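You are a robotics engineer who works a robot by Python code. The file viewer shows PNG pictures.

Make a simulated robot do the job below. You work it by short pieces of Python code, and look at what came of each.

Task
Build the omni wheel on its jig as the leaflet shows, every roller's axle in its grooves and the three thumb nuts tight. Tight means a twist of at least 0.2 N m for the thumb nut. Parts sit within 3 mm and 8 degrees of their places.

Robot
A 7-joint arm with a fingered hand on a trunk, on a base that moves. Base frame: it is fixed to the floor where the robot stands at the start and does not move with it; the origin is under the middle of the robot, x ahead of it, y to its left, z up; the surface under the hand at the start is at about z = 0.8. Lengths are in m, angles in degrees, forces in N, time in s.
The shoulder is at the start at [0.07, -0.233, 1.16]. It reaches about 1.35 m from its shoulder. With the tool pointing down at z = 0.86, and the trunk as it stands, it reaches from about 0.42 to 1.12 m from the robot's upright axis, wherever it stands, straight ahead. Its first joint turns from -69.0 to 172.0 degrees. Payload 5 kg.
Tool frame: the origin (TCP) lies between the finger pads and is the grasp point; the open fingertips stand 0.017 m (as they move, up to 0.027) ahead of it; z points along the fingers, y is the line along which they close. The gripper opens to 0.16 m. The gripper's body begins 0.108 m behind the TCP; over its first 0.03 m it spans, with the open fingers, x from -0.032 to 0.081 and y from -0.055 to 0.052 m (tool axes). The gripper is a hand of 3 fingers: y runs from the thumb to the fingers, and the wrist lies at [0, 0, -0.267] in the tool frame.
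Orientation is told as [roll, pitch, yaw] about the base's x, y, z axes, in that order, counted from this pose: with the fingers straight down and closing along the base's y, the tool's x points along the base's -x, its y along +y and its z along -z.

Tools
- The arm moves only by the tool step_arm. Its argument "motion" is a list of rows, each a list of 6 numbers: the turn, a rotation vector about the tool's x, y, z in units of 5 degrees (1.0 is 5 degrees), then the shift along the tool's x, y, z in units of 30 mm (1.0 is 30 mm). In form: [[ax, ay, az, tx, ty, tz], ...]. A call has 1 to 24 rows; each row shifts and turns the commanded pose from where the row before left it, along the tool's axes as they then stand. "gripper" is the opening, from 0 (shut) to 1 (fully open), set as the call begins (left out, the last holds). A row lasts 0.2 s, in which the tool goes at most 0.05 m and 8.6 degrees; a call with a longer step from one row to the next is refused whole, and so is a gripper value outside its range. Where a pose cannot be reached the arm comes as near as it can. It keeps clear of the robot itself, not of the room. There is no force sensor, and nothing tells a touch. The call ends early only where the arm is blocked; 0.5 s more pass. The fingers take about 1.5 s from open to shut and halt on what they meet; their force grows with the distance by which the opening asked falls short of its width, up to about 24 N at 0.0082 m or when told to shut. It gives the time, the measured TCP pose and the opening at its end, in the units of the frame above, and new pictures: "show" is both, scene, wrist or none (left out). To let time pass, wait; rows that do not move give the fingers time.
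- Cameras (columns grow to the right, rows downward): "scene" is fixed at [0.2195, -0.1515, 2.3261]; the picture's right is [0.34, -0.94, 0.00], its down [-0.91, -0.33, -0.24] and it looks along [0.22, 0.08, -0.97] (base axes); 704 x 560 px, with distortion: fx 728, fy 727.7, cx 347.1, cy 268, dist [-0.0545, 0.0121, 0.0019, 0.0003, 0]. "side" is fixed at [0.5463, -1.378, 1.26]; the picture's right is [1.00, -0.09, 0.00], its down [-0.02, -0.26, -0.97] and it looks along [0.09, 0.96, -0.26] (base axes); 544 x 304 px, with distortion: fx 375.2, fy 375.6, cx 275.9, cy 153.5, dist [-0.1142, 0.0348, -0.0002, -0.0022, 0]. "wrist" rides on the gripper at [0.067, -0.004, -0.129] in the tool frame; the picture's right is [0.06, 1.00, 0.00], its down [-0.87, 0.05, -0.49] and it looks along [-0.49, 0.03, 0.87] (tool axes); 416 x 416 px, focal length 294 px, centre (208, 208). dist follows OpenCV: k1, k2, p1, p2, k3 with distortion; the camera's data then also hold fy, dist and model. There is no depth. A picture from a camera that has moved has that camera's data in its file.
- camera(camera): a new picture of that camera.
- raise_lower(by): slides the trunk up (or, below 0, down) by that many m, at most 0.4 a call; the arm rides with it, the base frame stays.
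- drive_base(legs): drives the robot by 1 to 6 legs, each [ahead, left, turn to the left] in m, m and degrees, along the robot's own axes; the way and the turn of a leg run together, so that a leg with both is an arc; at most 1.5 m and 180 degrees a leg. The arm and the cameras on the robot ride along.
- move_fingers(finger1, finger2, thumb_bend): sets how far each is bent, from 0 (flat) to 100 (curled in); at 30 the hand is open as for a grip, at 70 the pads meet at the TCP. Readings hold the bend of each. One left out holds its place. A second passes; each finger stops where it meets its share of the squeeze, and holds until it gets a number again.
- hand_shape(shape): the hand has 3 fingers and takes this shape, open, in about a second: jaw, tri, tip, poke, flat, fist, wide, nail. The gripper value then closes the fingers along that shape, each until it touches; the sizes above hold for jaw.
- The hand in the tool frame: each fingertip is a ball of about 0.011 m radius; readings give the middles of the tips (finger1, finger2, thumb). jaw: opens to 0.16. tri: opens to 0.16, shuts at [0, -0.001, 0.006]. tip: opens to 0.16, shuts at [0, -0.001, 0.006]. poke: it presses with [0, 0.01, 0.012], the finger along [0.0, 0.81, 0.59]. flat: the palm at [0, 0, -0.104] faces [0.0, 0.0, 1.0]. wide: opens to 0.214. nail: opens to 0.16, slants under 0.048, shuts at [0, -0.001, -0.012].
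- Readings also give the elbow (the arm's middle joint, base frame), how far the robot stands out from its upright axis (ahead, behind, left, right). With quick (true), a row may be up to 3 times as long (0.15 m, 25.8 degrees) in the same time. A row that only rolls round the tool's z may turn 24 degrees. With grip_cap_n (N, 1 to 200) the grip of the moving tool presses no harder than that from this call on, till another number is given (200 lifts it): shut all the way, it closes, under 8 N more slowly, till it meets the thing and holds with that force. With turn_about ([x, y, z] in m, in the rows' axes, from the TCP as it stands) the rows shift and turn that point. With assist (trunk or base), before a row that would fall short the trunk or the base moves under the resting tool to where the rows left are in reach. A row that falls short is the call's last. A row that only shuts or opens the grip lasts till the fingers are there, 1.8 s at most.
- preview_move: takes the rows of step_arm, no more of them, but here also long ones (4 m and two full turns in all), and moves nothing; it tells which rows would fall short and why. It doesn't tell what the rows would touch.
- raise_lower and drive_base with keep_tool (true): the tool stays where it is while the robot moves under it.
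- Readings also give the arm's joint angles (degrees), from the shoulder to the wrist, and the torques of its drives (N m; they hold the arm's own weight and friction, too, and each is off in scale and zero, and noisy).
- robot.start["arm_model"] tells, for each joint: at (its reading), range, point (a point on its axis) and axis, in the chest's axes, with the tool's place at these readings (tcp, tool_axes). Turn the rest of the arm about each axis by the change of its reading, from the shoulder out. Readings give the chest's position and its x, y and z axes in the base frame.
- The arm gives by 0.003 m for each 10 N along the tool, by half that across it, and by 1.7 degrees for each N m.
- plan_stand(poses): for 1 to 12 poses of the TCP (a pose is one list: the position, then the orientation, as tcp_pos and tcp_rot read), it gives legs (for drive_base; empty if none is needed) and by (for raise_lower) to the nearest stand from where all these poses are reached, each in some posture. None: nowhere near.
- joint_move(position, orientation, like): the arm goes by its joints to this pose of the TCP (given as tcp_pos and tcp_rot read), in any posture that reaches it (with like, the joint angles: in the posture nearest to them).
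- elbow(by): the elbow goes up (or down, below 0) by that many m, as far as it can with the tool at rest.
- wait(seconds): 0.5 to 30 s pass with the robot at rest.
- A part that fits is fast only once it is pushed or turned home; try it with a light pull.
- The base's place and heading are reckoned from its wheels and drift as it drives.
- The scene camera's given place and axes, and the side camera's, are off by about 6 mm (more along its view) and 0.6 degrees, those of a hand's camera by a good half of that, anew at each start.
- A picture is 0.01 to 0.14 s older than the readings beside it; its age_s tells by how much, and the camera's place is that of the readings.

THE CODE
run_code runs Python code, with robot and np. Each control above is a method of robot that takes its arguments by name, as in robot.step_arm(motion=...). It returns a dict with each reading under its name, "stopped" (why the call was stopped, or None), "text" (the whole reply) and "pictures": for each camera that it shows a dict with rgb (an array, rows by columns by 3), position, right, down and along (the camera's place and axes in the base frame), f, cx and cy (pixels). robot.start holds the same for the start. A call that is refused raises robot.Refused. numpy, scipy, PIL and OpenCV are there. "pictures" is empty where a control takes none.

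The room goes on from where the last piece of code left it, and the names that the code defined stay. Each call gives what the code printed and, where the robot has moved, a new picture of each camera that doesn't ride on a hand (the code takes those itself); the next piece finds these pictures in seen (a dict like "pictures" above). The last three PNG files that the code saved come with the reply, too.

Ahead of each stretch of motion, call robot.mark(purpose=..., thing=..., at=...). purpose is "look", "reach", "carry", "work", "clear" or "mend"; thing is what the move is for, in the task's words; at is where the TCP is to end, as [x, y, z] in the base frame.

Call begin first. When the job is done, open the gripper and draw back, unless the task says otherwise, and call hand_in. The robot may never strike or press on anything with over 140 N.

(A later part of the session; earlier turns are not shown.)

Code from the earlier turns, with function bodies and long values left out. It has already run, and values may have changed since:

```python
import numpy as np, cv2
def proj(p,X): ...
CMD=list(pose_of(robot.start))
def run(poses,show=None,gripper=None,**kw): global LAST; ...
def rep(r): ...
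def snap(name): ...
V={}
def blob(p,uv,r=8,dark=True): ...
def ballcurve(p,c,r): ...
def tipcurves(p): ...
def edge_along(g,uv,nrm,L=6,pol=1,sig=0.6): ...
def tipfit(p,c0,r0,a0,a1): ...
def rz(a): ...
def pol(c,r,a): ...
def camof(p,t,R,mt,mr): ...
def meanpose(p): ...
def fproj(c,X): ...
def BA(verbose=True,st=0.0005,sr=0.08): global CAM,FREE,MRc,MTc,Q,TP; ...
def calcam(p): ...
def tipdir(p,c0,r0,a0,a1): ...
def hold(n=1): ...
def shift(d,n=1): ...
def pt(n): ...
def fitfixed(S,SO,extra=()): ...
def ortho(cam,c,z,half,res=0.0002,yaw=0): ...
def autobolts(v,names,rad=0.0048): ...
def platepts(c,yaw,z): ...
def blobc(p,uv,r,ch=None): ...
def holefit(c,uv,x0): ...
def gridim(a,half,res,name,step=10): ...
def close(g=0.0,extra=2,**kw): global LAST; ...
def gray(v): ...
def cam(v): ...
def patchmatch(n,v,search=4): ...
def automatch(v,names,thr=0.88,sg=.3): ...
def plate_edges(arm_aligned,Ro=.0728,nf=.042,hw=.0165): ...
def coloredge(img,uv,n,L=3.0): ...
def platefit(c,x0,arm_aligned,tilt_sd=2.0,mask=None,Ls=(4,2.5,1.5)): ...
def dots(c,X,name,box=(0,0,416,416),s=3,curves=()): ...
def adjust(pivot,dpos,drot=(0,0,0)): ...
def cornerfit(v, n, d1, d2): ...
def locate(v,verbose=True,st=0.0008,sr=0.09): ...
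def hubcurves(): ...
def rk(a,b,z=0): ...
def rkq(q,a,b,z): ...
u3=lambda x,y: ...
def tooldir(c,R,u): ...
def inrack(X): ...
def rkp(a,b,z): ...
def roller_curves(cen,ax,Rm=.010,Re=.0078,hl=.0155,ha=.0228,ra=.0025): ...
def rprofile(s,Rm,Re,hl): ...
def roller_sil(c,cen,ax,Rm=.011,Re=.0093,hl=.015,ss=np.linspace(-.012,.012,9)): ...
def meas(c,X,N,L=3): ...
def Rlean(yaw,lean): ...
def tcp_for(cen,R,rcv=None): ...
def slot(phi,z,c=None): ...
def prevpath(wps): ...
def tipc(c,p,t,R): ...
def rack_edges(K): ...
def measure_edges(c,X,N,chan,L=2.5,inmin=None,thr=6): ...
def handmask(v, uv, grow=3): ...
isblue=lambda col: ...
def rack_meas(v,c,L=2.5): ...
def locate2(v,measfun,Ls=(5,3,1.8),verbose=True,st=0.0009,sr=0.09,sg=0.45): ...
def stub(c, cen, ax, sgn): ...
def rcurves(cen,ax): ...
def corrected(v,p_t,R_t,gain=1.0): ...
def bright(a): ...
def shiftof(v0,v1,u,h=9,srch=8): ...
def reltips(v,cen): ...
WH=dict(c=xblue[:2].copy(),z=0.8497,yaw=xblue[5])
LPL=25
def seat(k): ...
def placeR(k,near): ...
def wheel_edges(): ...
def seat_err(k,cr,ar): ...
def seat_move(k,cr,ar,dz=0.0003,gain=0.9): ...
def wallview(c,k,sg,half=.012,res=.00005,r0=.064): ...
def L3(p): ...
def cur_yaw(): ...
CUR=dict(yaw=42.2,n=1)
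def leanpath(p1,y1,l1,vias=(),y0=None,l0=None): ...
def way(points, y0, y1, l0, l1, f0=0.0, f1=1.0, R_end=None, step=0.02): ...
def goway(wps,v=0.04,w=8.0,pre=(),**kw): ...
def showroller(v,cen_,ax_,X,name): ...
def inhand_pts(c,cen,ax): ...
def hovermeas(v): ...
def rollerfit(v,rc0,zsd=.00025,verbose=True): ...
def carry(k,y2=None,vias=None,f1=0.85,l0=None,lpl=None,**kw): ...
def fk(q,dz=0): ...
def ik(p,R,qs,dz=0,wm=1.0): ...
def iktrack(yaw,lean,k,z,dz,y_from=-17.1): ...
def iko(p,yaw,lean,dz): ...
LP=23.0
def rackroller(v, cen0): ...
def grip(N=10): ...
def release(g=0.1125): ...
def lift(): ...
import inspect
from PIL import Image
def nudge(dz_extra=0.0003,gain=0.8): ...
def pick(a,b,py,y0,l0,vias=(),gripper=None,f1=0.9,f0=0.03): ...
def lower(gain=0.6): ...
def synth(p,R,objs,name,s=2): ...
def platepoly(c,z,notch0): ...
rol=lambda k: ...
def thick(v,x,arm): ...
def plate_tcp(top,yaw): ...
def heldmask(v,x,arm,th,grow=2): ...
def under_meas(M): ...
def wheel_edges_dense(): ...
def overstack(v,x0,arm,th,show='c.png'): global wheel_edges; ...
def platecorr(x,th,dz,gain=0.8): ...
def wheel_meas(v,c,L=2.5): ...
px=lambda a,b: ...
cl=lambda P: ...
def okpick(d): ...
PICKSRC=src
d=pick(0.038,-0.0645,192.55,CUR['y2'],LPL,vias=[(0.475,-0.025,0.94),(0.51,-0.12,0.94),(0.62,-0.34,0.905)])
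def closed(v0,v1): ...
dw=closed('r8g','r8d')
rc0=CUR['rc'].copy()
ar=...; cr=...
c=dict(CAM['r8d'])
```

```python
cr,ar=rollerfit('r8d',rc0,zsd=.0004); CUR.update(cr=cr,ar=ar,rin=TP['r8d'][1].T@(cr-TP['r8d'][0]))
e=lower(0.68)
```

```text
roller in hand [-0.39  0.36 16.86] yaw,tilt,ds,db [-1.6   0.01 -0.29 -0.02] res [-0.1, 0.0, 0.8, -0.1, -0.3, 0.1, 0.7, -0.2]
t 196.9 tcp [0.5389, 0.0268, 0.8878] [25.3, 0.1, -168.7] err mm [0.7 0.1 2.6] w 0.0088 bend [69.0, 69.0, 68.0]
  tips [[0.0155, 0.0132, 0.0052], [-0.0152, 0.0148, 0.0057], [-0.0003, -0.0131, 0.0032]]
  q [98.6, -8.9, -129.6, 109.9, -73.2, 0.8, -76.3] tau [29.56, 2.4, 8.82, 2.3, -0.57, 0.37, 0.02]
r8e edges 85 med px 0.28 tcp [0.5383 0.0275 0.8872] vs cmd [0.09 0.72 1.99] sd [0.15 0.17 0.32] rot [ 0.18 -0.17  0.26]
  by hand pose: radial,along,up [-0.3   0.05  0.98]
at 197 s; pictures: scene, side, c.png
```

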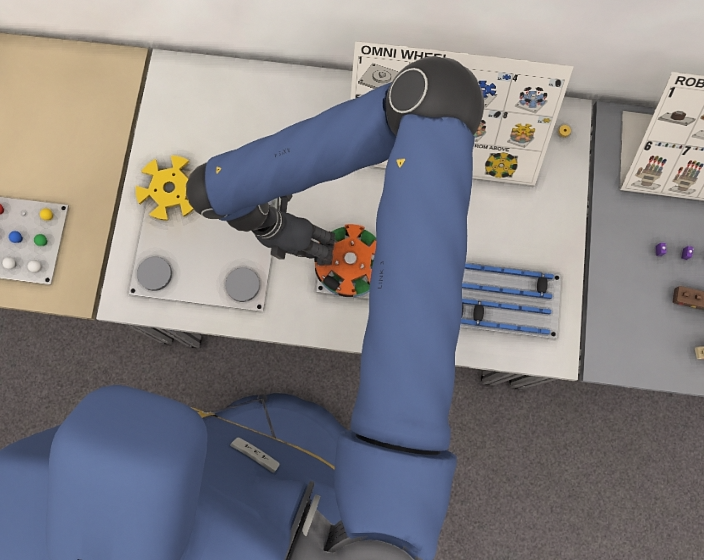

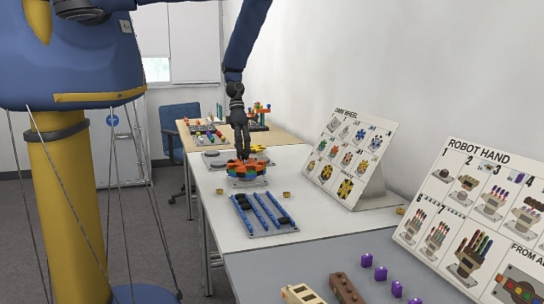

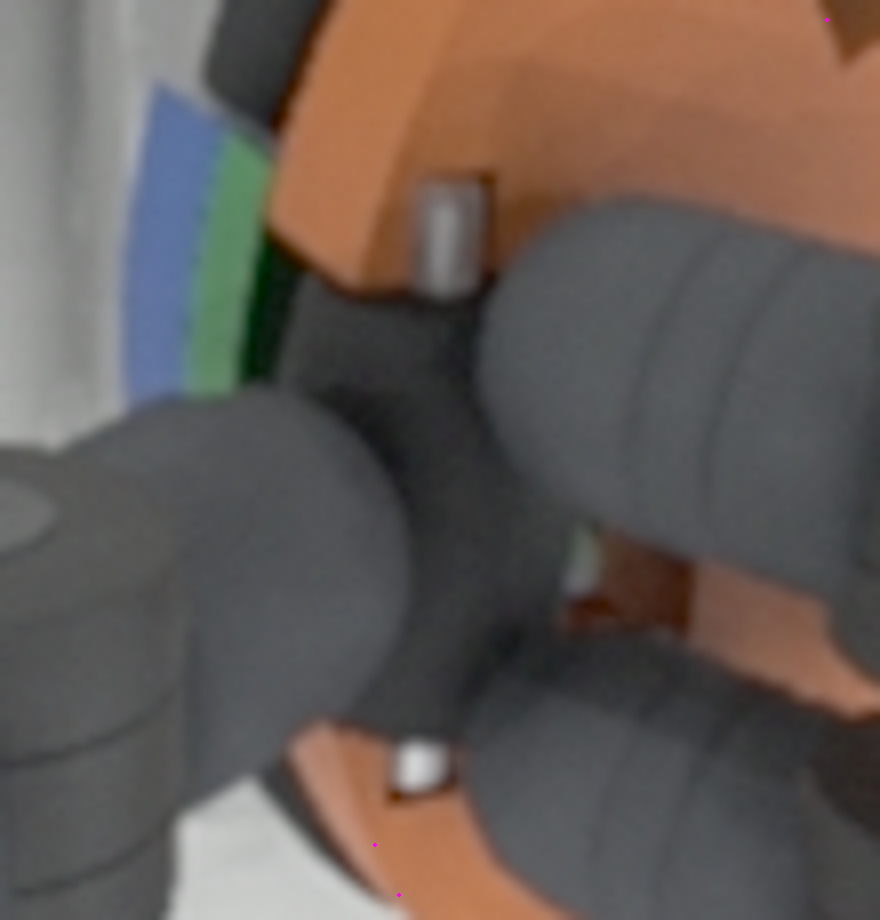

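```python
release()
```

```text
r8f edges 98 med px 0.24 tcp [0.535  0.0379 0.9105] vs cmd [-0.62 -0.6   0.25] sd [0.14 0.17 0.26] rot [ 0.04 -0.07 -0.02]
at 199 s; pictures: scene, side, c.png
```

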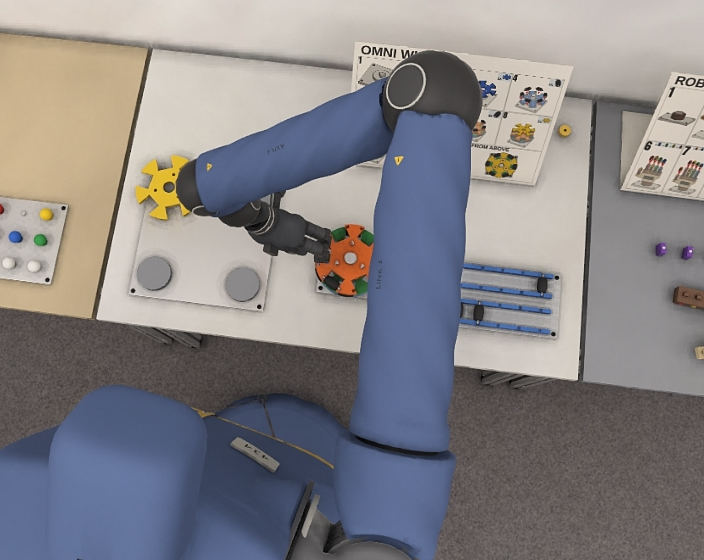

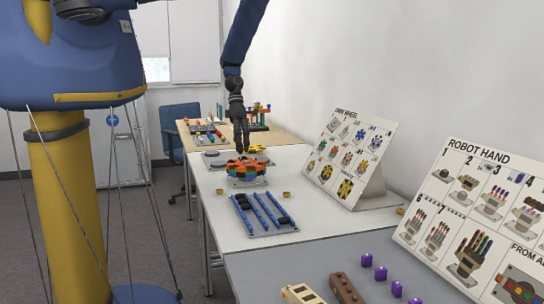

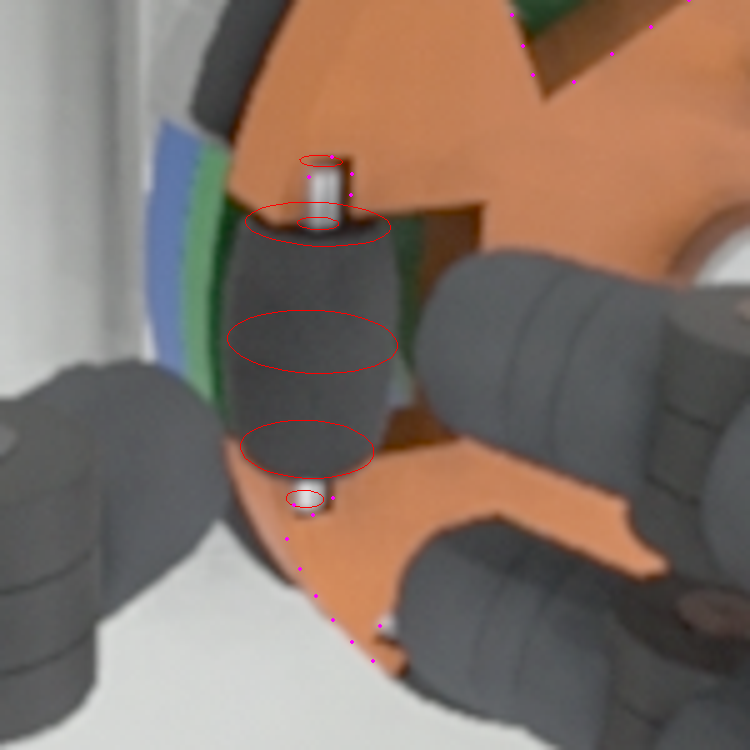

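```python
src=PICKSRC.replace("pk[2]-.0015-","pk[2]-DEEP-"); exec(src); PICKSRC=src; DEEP=.0025
CUR['dest']=tcp_for(seat(0),Rlean(132.67,LPL))
d=pick(0.038,-0.1075,192.55,191.6,LPL,vias=[(0.538,0.03,0.945),(0.57,-0.11,0.945),(0.635,-0.38,0.905)])
if okpick(d): grip()
```

```text
t 202.7 tcp [0.6476, -0.431, 0.8523] [23.3, -0.1, -167.7] err mm [-0.8  0.2  2.5] w 0.0185 bend [66.0, 66.0, 66.0]
  tips [[0.0153, 0.0191, 0.0066], [-0.0147, 0.0198, 0.0067], [0.0006, -0.0208, 0.0048]]
  q [94.6, 43.1, -132.8, 109.9, -70.6, -23.8, -124.4] tau [29.97, -0.53, 9.45, 4.15, -0.52, -0.56, 0.01]
r9a edges 79 med px 0.27 tcp [ 0.6484 -0.4302  0.8519] vs cmd [0.   0.97 2.03] sd [0.14 0.17 0.26] rot [-0.37  0.03 -0.25]
  roller along 0.28 sideways [-0.27  0.19] 12
r9b edges 61 med px 0.2 tcp [ 0.6486 -0.4309  0.8321] vs cmd [-0.09  0.95  3.27] sd [0.25 0.12 0.29] rot [-0.02 -0.04 -0.03]
  off target [-0.09  0.37  0.27] tau [28.66, -0.76, 9.89, 3.36, -0.38, -0.49, 0.03]
  tips rel [[15.3, -12.9, 15.9], [-14.7, -13.6, 16.0], [-0.2, 24.1, 3.3]]
t 205.3 tcp [0.6486, -0.4308, 0.8307] [22.8, 0.1, -167.4] err mm [-0.1  1.1  1.9] w 0.0101 bend [67.0, 67.0, 68.0]
  tips [[0.0149, 0.017, 0.007], [-0.0148, 0.0165, 0.0065], [-0.0004, -0.0167, 0.0042]]
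  q [92.9, 43.0, -132.9, 108.5, -68.7, -24.8, -125.9] tau [28.31, -1.18, 9.2, 3.6, -0.45, -0.31, 0.03]
r9c edges 62 med px 0.18 tcp [ 0.649  -0.431   0.8318] vs cmd [0.32 0.91 2.93] sd [0.16 0.1  0.23] rot [-0.09 -0.09 -0.07]
  tips rel [[15.3, -11.2, 14.4], [-14.4, -10.6, 14.6], [-0.0, 20.9, 3.8]]
  roller in hand [-0.77  1.21 15.82] yaw,tilt,ds,db [ 0.01 -0.01  0.53  0.13] res [-0.0, -0.1, -0.1, 1.3, 0.2, -0.2, 0.1, 0.2]
  width over expected -2.5 in groove -0.28
at 205 s; pictures: scene, side, a.png
```

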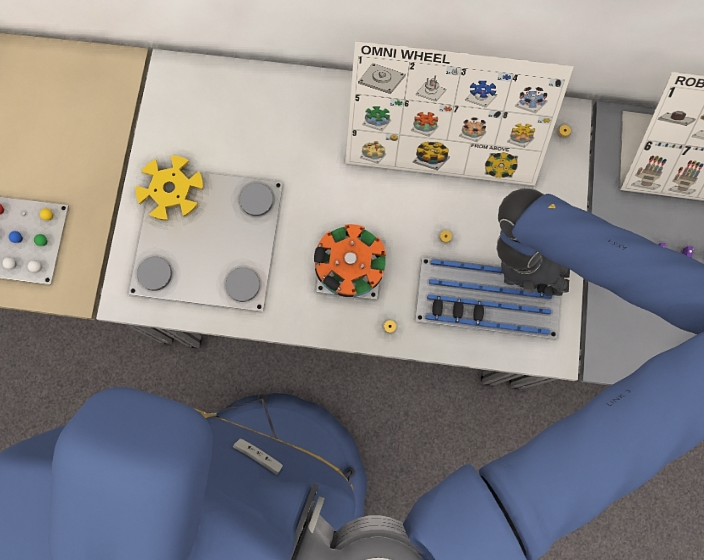

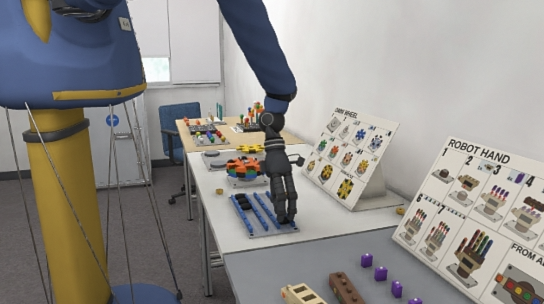

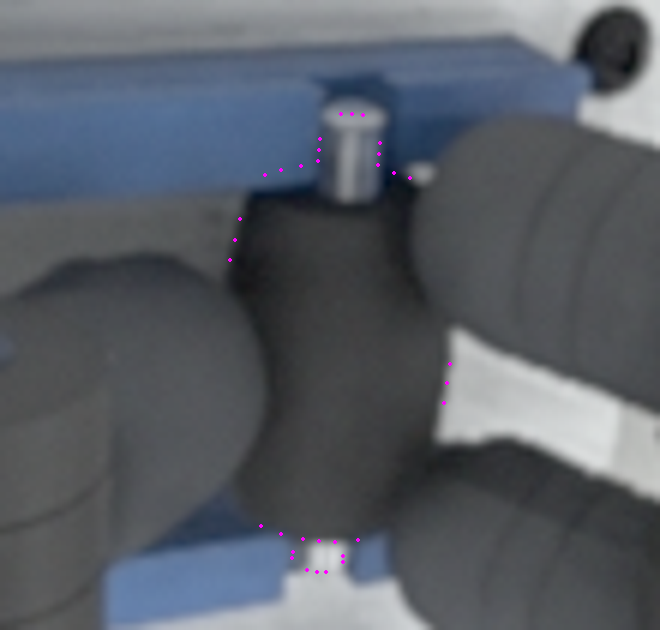

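```python
def carry(k,y2=None,vias=None,f1=0.85,l0=None,lpl=None,**kw):
    n=CUR['name']; py=CUR['py']; lpl=lpl or LPL
    R2=Rlean(y2,lpl); out=pol([0,0,0],1,WH['yaw']+60*k); hov=tcp_for(seat(k)+[0,0,.0135],R2,CUR['rc'])
    w=way([CMD[0]+[0,0,.03]]+list(vias)+[hov+[0,0,.012],hov],py,y2,l0 or LP,lpl,0.04,f1)
    r=goway(w,v=0.036,**kw); rep(r); CUR.update(k=k,y2=y2,out=out,lpl=lpl)
    if r['stopped']: return None
    snap(n+'d'); dw=closed(n+'g',n+'d'); print('  tips closed on the way',round(dw,2)); CUR['rc']=CUR['rc']+[0,0,max(dw-.2,0)/1.4*1e-3]
    return hovermeas(n+'d')
ok=lift(); print(ok)
if ok: e=carry(0,y2=132.67,vias=[(0.647,-0.35,0.885),(0.638,-0.12,0.915),(0.622,0.0,0.925)])
```

```text
t 206.9 tcp [0.6482, -0.431, 0.8372] [22.8, 0.1, -167.4] err mm [-0.4  0.6  0.4] w 0.0097 bend [67.0, 67.0, 68.0]
  tips [[0.0149, 0.017, 0.007], [-0.0148, 0.0165, 0.0065], [0.0, -0.0158, 0.0045]]
  q [91.1, 44.8, -128.8, 108.8, -71.7, -25.8, -126.6] tau [29.15, -0.56, 10.76, 4.84, -0.56, -0.41, 0.04]
r9g edges 66 med px 0.2 tcp [ 0.649  -0.4316  0.8374] vs cmd [ 0.38 -0.08  0.59] sd [0.18 0.14 0.26] rot [-0.01 -0.05 -0.05]
  roller in hand [-0.54  1.18 16.12] yaw,tilt,ds,db [ 0.98  0.01  0.41 -0.11] res [-0.1, -0.1, -0.1, 1.2, -0.0, -0.0, 0.0, 0.1]
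  tips closed by mm 0.62
True
t 210.4 tcp [0.6078, 0.0056, 0.8965] [25.1, 0.2, 132.6] err mm [ 1.1 -0.7 -2.2] w 0.0097 bend [67.0, 67.0, 68.0]
  tips [[0.0149, 0.017, 0.007], [-0.0148, 0.0165, 0.0065], [0.0, -0.0158, 0.0045]]
  q [95.5, 3.1, -125.3, 94.4, -72.7, 20.7, -45.7] tau [35.91, 0.92, 11.18, 1.91, -0.54, 0.61, -0.09]
  tips closed on the way 1.29
r9d edges 79 med px 0.32 tcp [0.6085 0.0039 0.8976] vs cmd [ 1.76 -2.42 -1.13] sd [0.16 0.12 0.23] rot [-0.27 -0.04 -0.14]
  roller in hand [-0.97  0.98 16.89] yaw,tilt,ds,db [-0.28 -0.07  0.09  0.05] res [0.5, 0.5, 0.5, -0.4, -0.6, 0.2, 0.7, -0.4]
  radial,along,up,yaw,tilt [-0.53 -2.57 11.62  0.08 -0.04]
at 210 s; pictures: scene, side, a.png, b.png
```

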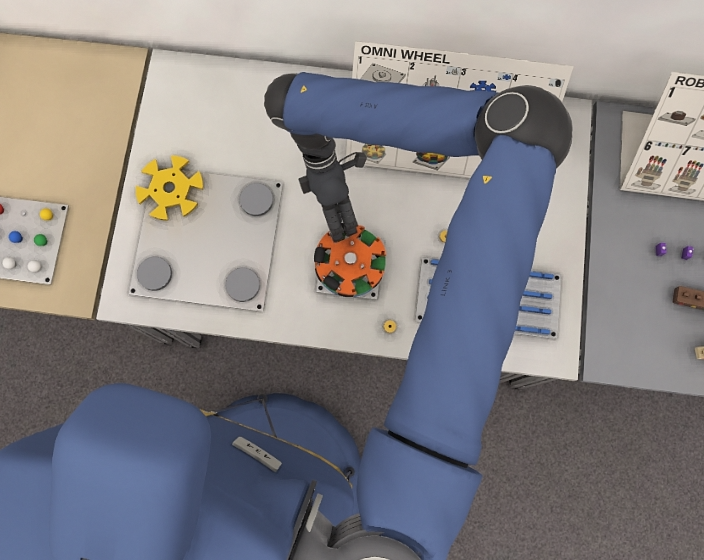

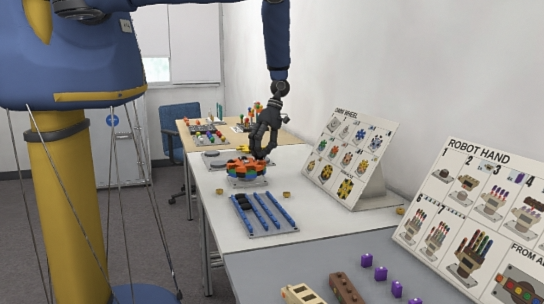

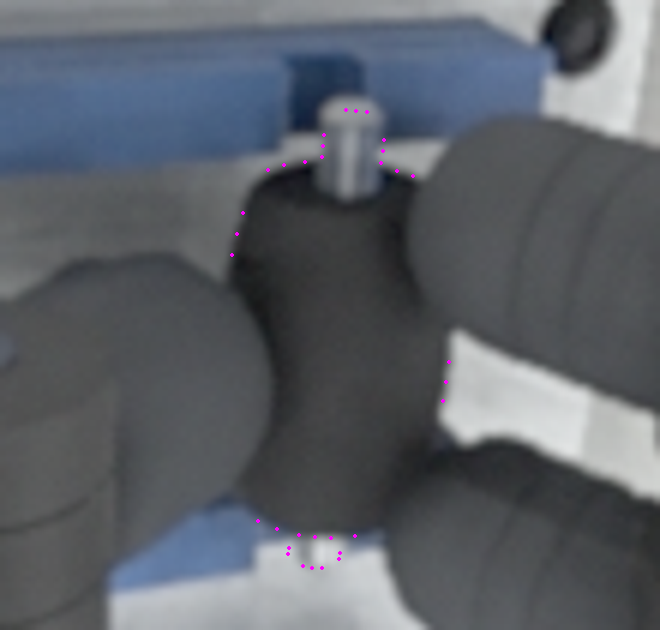

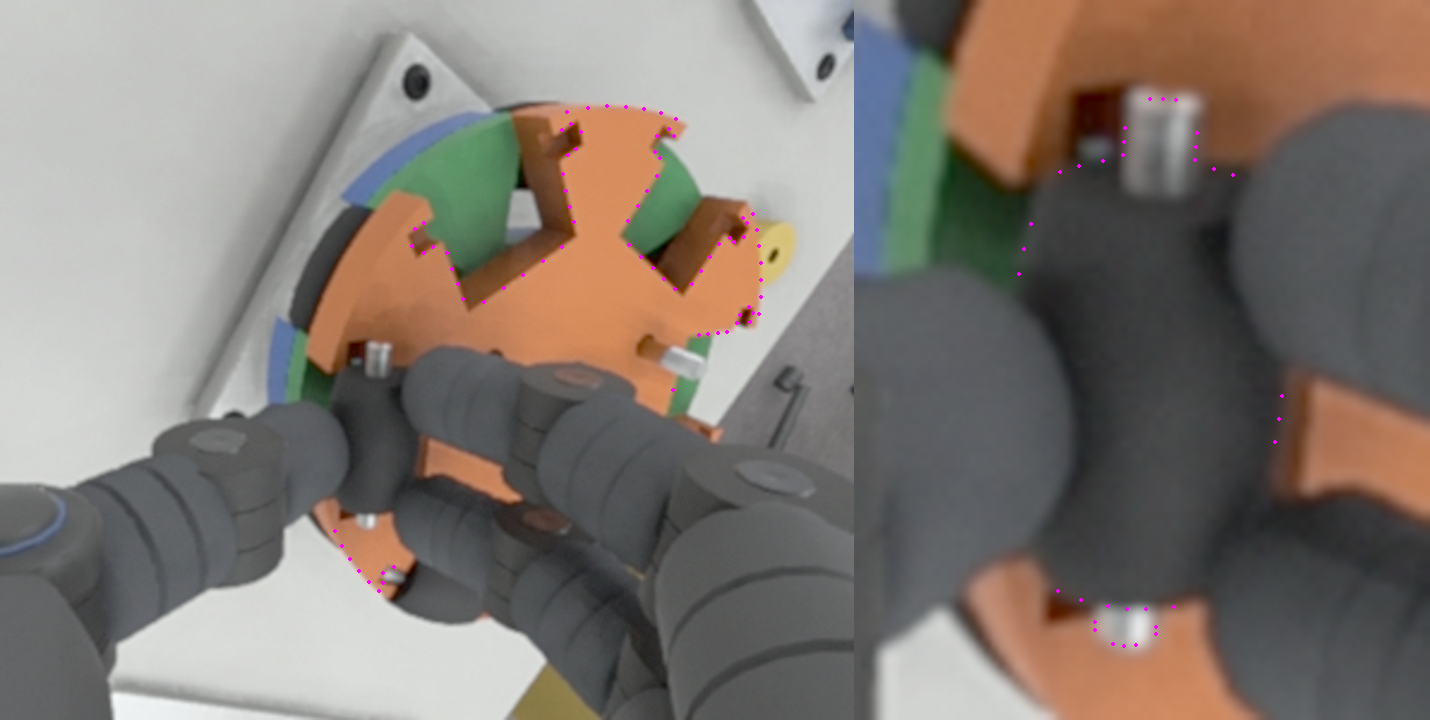

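```python
rc0=np.array([-.00054,.00118,.01615]); cr,ar=rollerfit('r9d',rc0); CUR.update(cr=cr,ar=ar,rin=TP['r9d'][1].T@(cr-TP['r9d'][0])); print(np.round(seat_err(0,cr,ar),2))
def lower(gain=0.6):
    k=CUR['k']; q,Rq,h=seat_move(k,CUR['cr'],CUR['ar'],dz=-0.0001,gain=gain); big_=np.linalg.norm((q-CMD[0])[:2])>.0012
    r=run([(q+[0,0,d],Rq) for d in ((h-.0003,) if big_ else ())+(h-.002,.007,.0035,.001,0)]); rep(r); v=CUR['name']+'e'; snap(v)
    c,X=locate2(v,wheel_meas); t,R=TP[v]; e=np.round(seat_err(k,t+R@CUR['rin'],R[:,0]),2)[:3]; print('  by hand pose: radial,along,up',e)
    c=dict(c); c['rgb']=bright(c['rgb']); dots(c,X,'c.png',(160,120,270,235),8); return e
e=lower(0.7)
```

```text
roller in hand [-0.65  0.95 16.16] yaw,tilt,ds,db [-0.33 -0.06  0.02 -0.05] res [0.5, 0.5, 0.5, -0.3, -0.7, 0.2, 0.2, -0.2]
[-0.19 -2.89 12.26  0.13 -0.04]
t 211.8 tcp [0.6075, 0.0102, 0.8906] [25.1, 0.1, 132.6] err mm [2.  2.3 4.2] w 0.0104 bend [67.0, 67.0, 68.0]
  tips [[0.0154, 0.016, 0.0059], [-0.0149, 0.0168, 0.0059], [0.0, -0.0155, 0.0043]]
  q [94.8, 2.7, -125.4, 93.6, -72.5, 20.5, -46.0] tau [30.99, 0.2, 8.21, 3.29, -0.16, 0.13, 0.07]
r9e edges 47 med px 0.92 tcp [0.6043 0.007  0.887 ] vs cmd [-1.2  -0.85  0.61] sd [0.25 0.21 0.34] rot [-0.04 -0.01  0.08]
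  by hand pose: radial,along,up [-1.13  2.3   1.62]
at 212 s; pictures: scene, side, c.png
```

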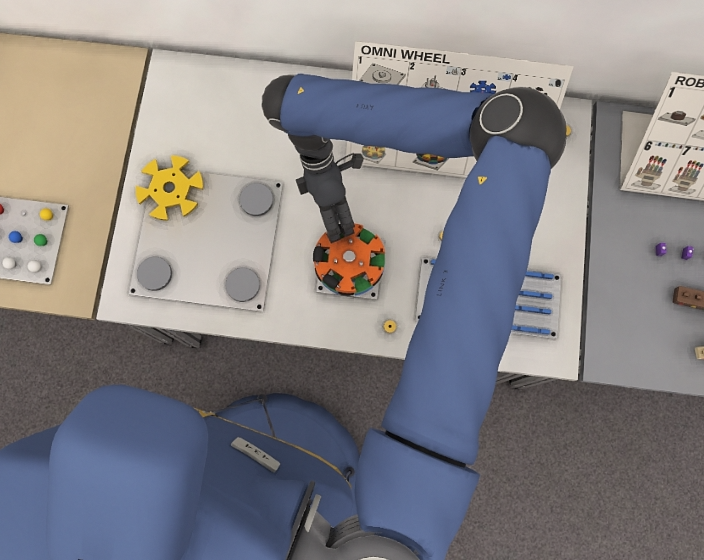

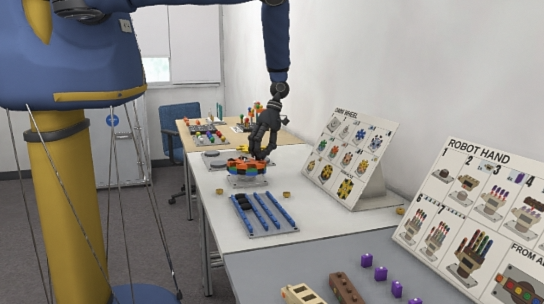

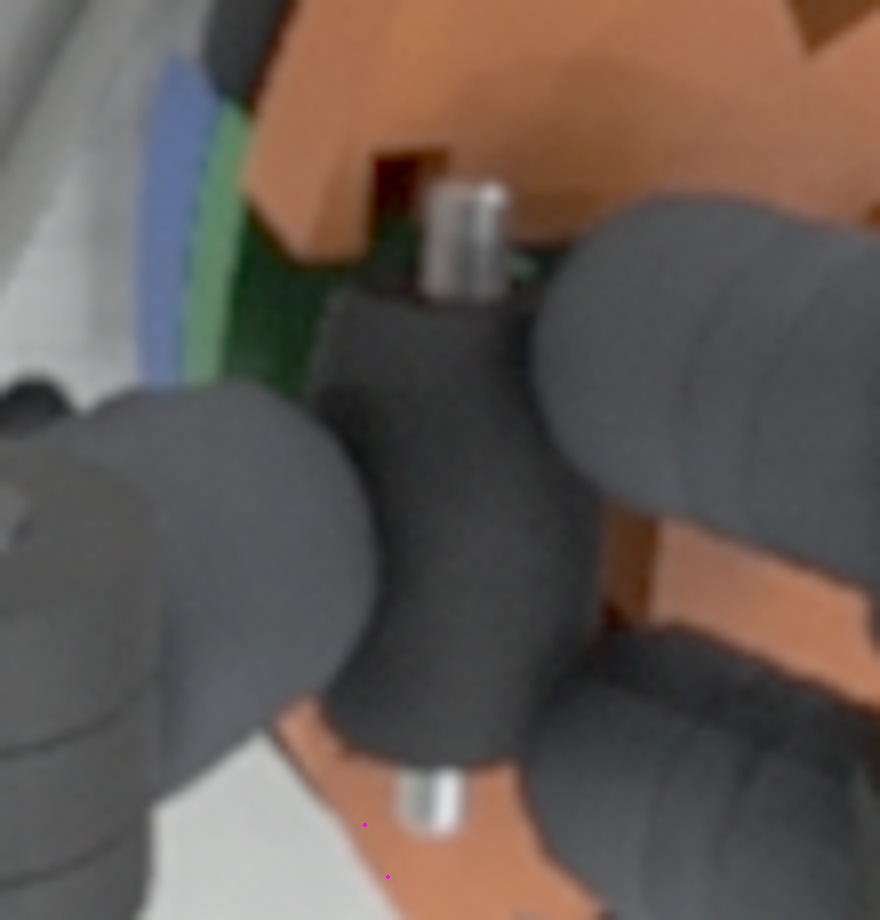

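```python
robot.mark(purpose='mend',thing='roller',at=L3(CMD[0]))
p0=CMD[0].copy(); Rr=CMD[1].copy()
r=run([(p0+[0,0,d],Rr) for d in (.002,.004,.006,.008,.010,.0115)]); rep(r)
CUR['rc']=np.array([-.00065,.00095,.01616]); e=hovermeas('r9h')
```

```text
t 213.5 tcp [0.607, 0.0099, 0.8973] [25.0, 0.4, 132.5] err mm [ 1.5  2.  -0.6] w 0.0056 bend [70.0, 70.0, 71.0]
  tips [[0.0154, 0.0107, 0.0056], [-0.0149, 0.0111, 0.0049], [-0.0005, -0.0086, 0.0035]]
  q [95.4, 3.0, -125.0, 94.4, -72.9, 20.6, -45.6] tau [35.83, 0.66, 11.34, 1.85, -0.7, 0.53, 0.03]
r9h edges 86 med px 0.29 tcp [0.6086 0.0072 0.8984] vs cmd [ 3.17 -0.74  0.54] sd [0.19 0.13 0.25] rot [-0.28 -0.24 -1.67]
  roller in hand [ 1.83  0.06 16.2 ] yaw,tilt,ds,db [ 3.09  0.05 -0.8  -0.85] res [-0.0, 0.0, -0.0, 0.1, 0.2, -0.2, 1.1, 1.5]
  radial,along,up,yaw,tilt [ 2.89 -2.92 12.65 -4.56 -1.72]
at 214 s; pictures: scene, side, b.png
```

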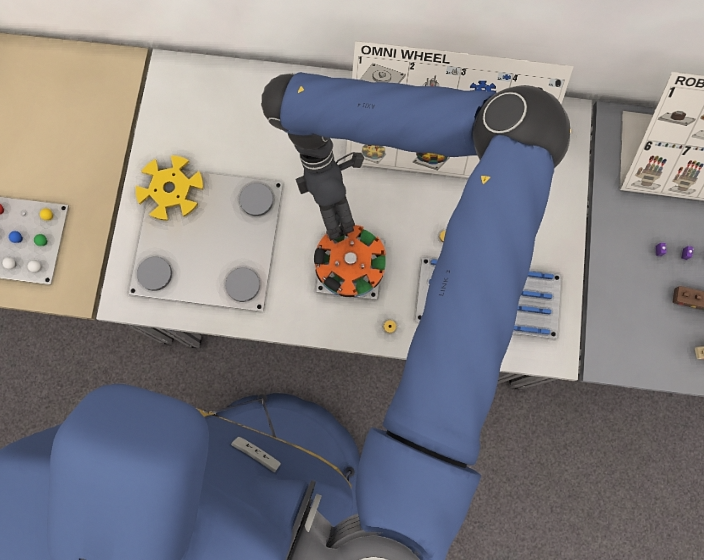

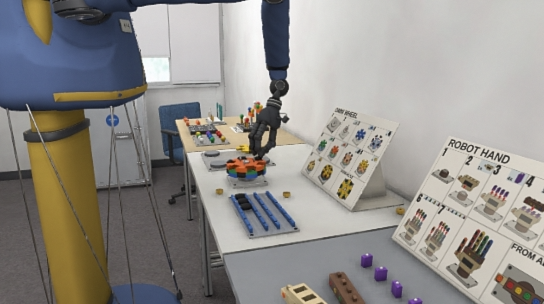

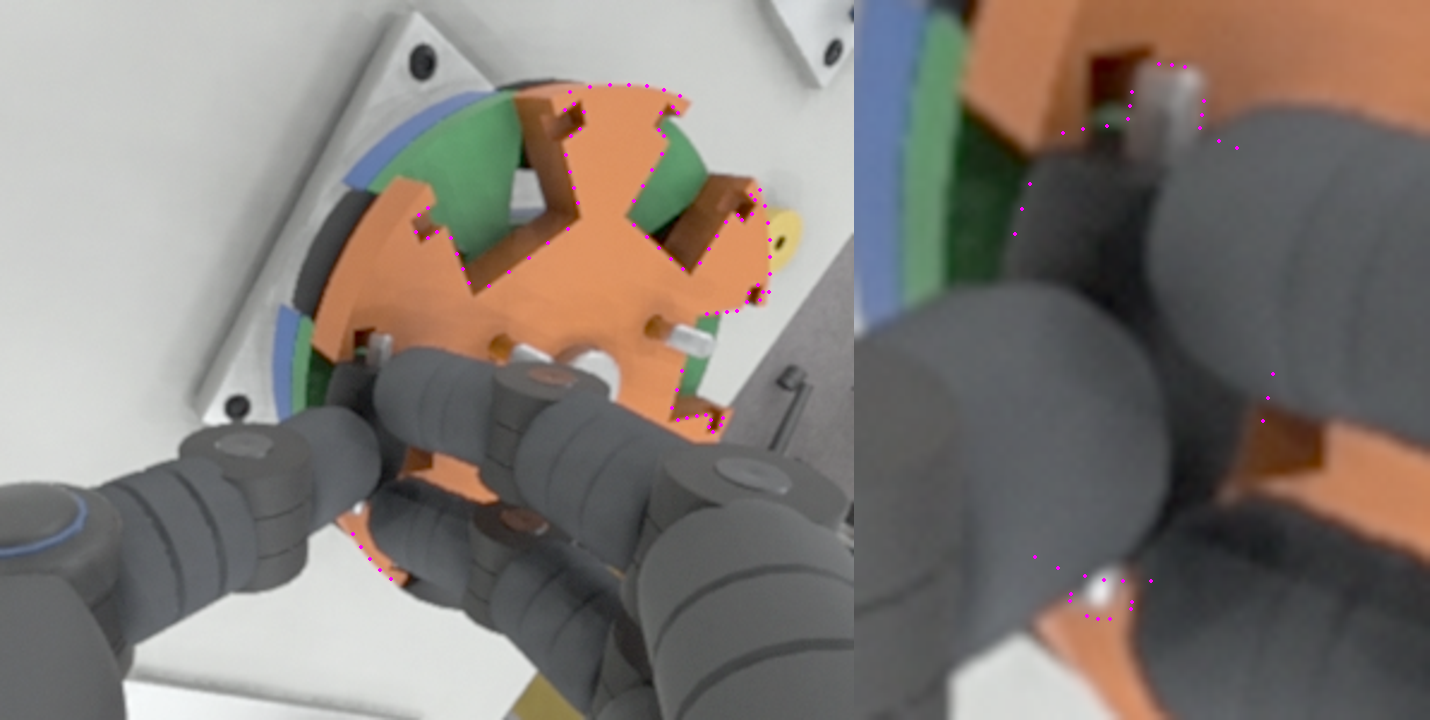

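```python
snap('r9i'); c=dict(V['r9i'])
Image.fromarray(bright(c['rgb'])).crop((150,110,290,260)).resize((980,1050),Image.BICUBIC).save('b.png')
locate('r9i'); print(proj(CAM['r9i'],[pt(n) for n in ('jFR','jFL','jNL','jNR','post','s0','s1','s2','rkFL','rkNL')]))
Image.fromarray(bright(c['rgb'])).resize((1248,1248),Image.BICUBIC).save('c.png')
Image.fromarray(seen['scene']['rgb']).crop((305,210,395,305)).resize((900,950),Image.BICUBIC).save('a.png')
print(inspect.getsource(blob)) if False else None
```

```text
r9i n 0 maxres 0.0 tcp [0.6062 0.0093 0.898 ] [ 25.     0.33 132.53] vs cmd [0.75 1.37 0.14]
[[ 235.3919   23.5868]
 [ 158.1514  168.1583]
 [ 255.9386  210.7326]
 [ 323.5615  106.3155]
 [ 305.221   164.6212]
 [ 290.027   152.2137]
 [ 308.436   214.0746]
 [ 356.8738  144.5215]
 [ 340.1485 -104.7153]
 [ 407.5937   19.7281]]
at 214 s; pictures: b.png, c.png, a.png
```

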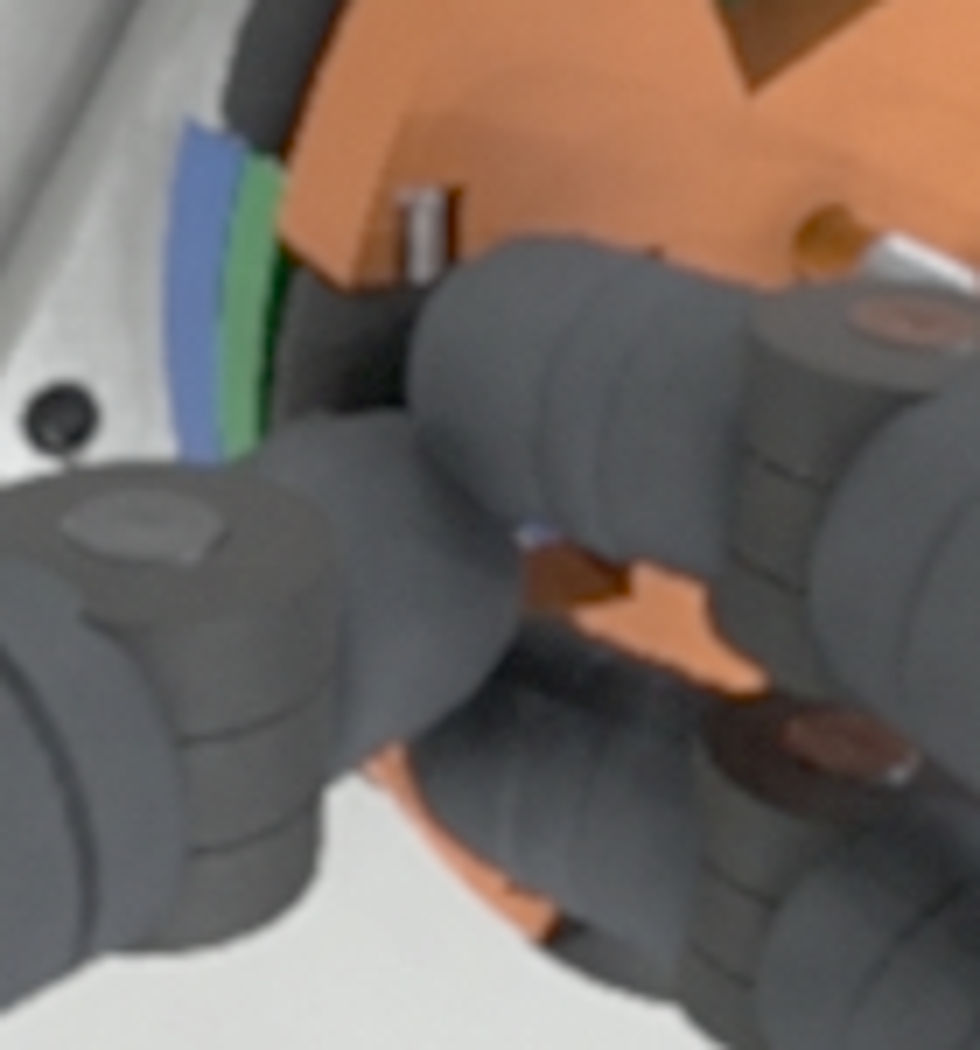

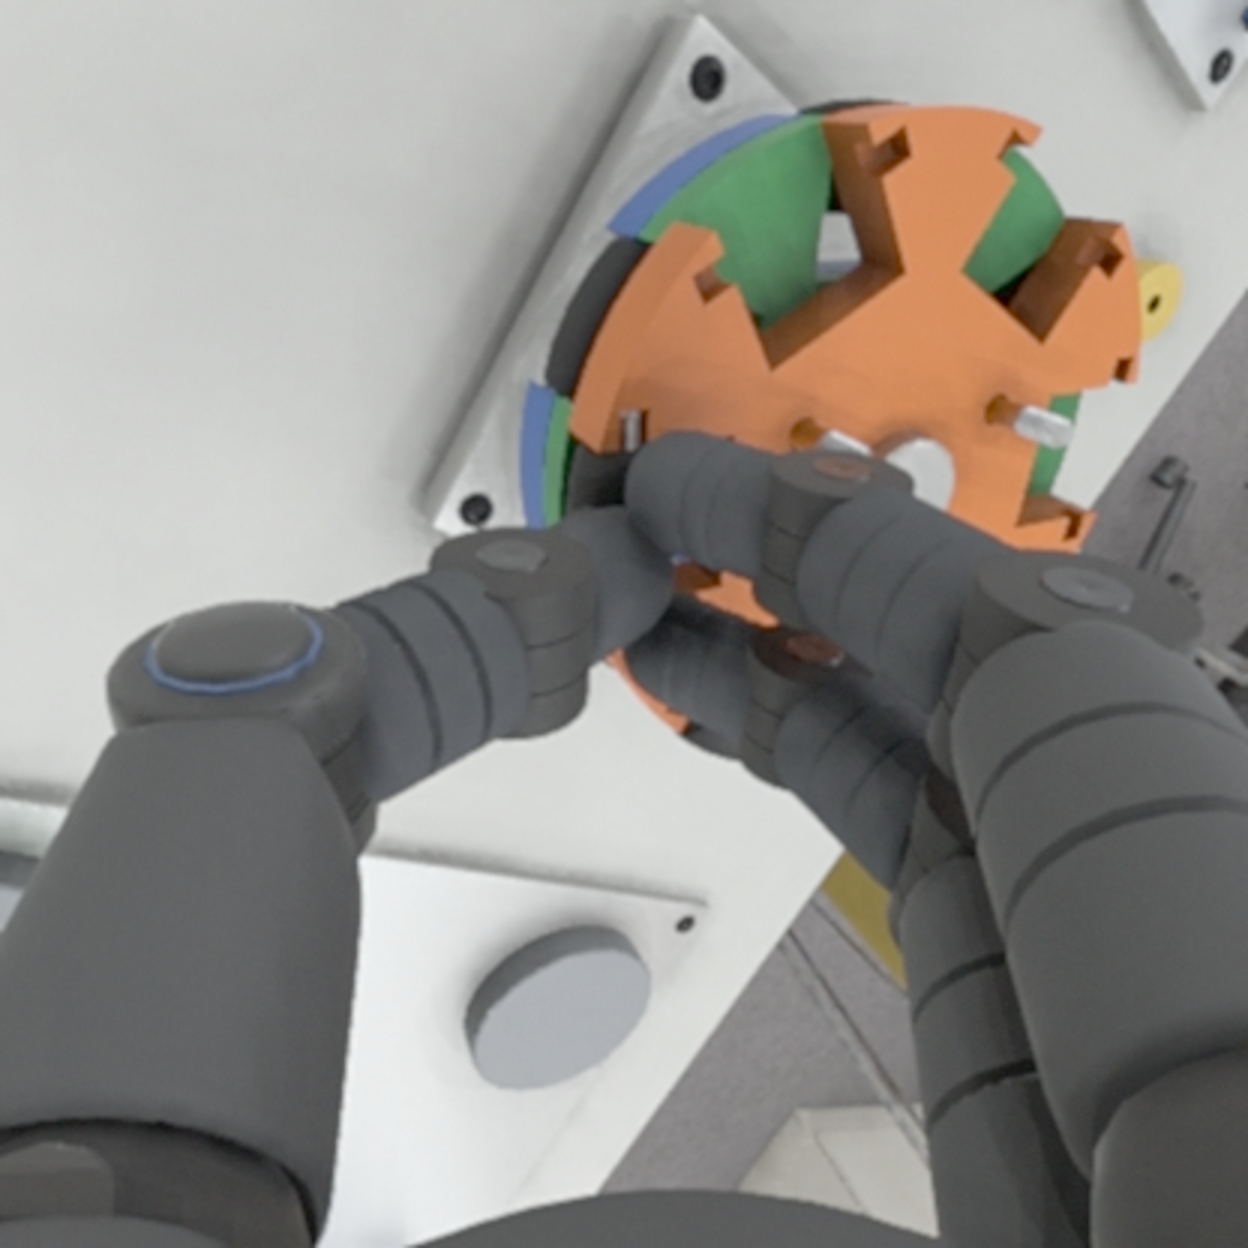

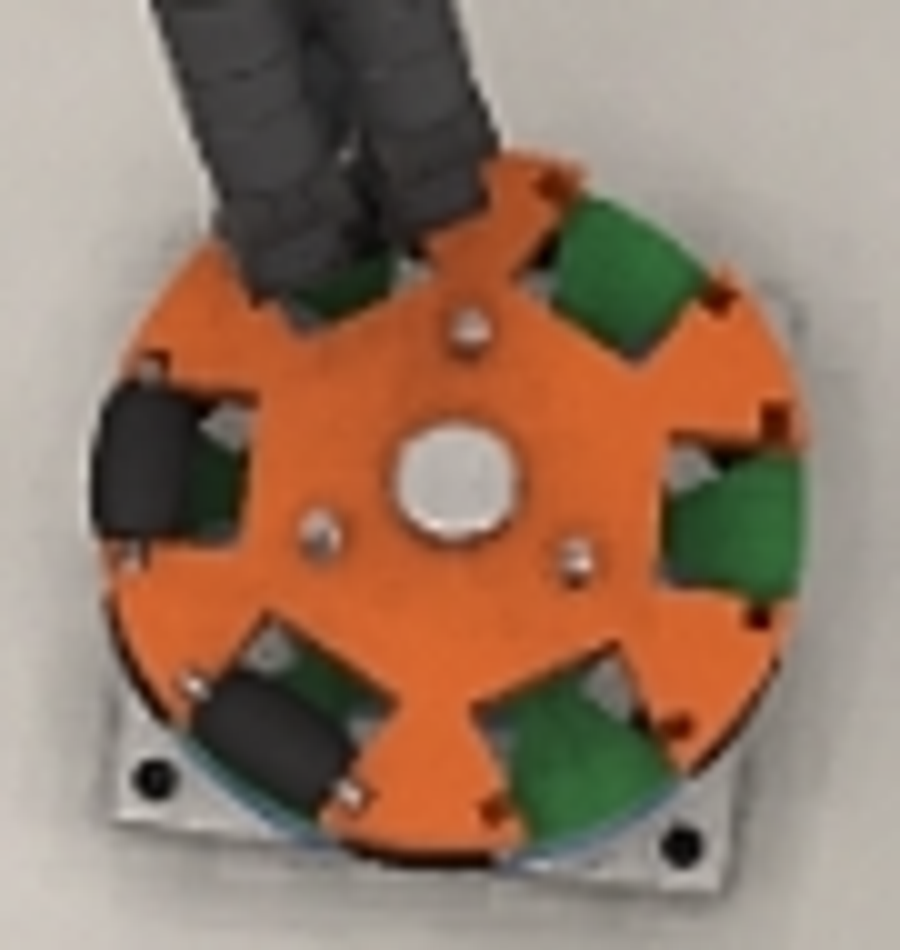

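```python
out=CUR['out']; p0=CMD[0].copy(); Rr=CMD[1].copy()
robot.mark(purpose='clear',thing='roller',at=L3(p0+out*.01+[0,0,.015]))
r=run([(p0+[0,0,.003],Rr),(p0+out*.003+[0,0,.009],Rr),(p0+out*.01+[0,0,.015],Rr)],gripper=0.1125); v='r9f'; snap(v)
c,X=locate2(v,wheel_meas); c=dict(c); c['rgb']=bright(c['rgb']); dots(c,X,'c.png',(150,95,300,245),6,curves=rcurves(seat(0),pol([0,0,0],1,WH['yaw']+90)))
locate(v); print(proj(CAM[v],[pt(n) for n in ('jFR','jFL','rkNL')]))
Image.fromarray(bright(c['rgb'])).resize((1248,1248),Image.BICUBIC).save('b.png')
```

```text
r9f edges 98 med px 0.27 tcp [0.6151 0.0131 0.9127] vs cmd [ 2.26 -1.56 -0.17] sd [0.19 0.16 0.26] rot [-0.23 -0.1  -1.6 ]
r9f n 0 maxres 0.0 tcp [0.6124 0.0152 0.913 ] [ 25.12   0.2  132.64] vs cmd [-0.41  0.55  0.19]
[[235.4778  24.4978]
 [162.7954 159.7907]
 [398.018   21.0453]]
at 215 s; pictures: scene, side, c.png, b.png
```

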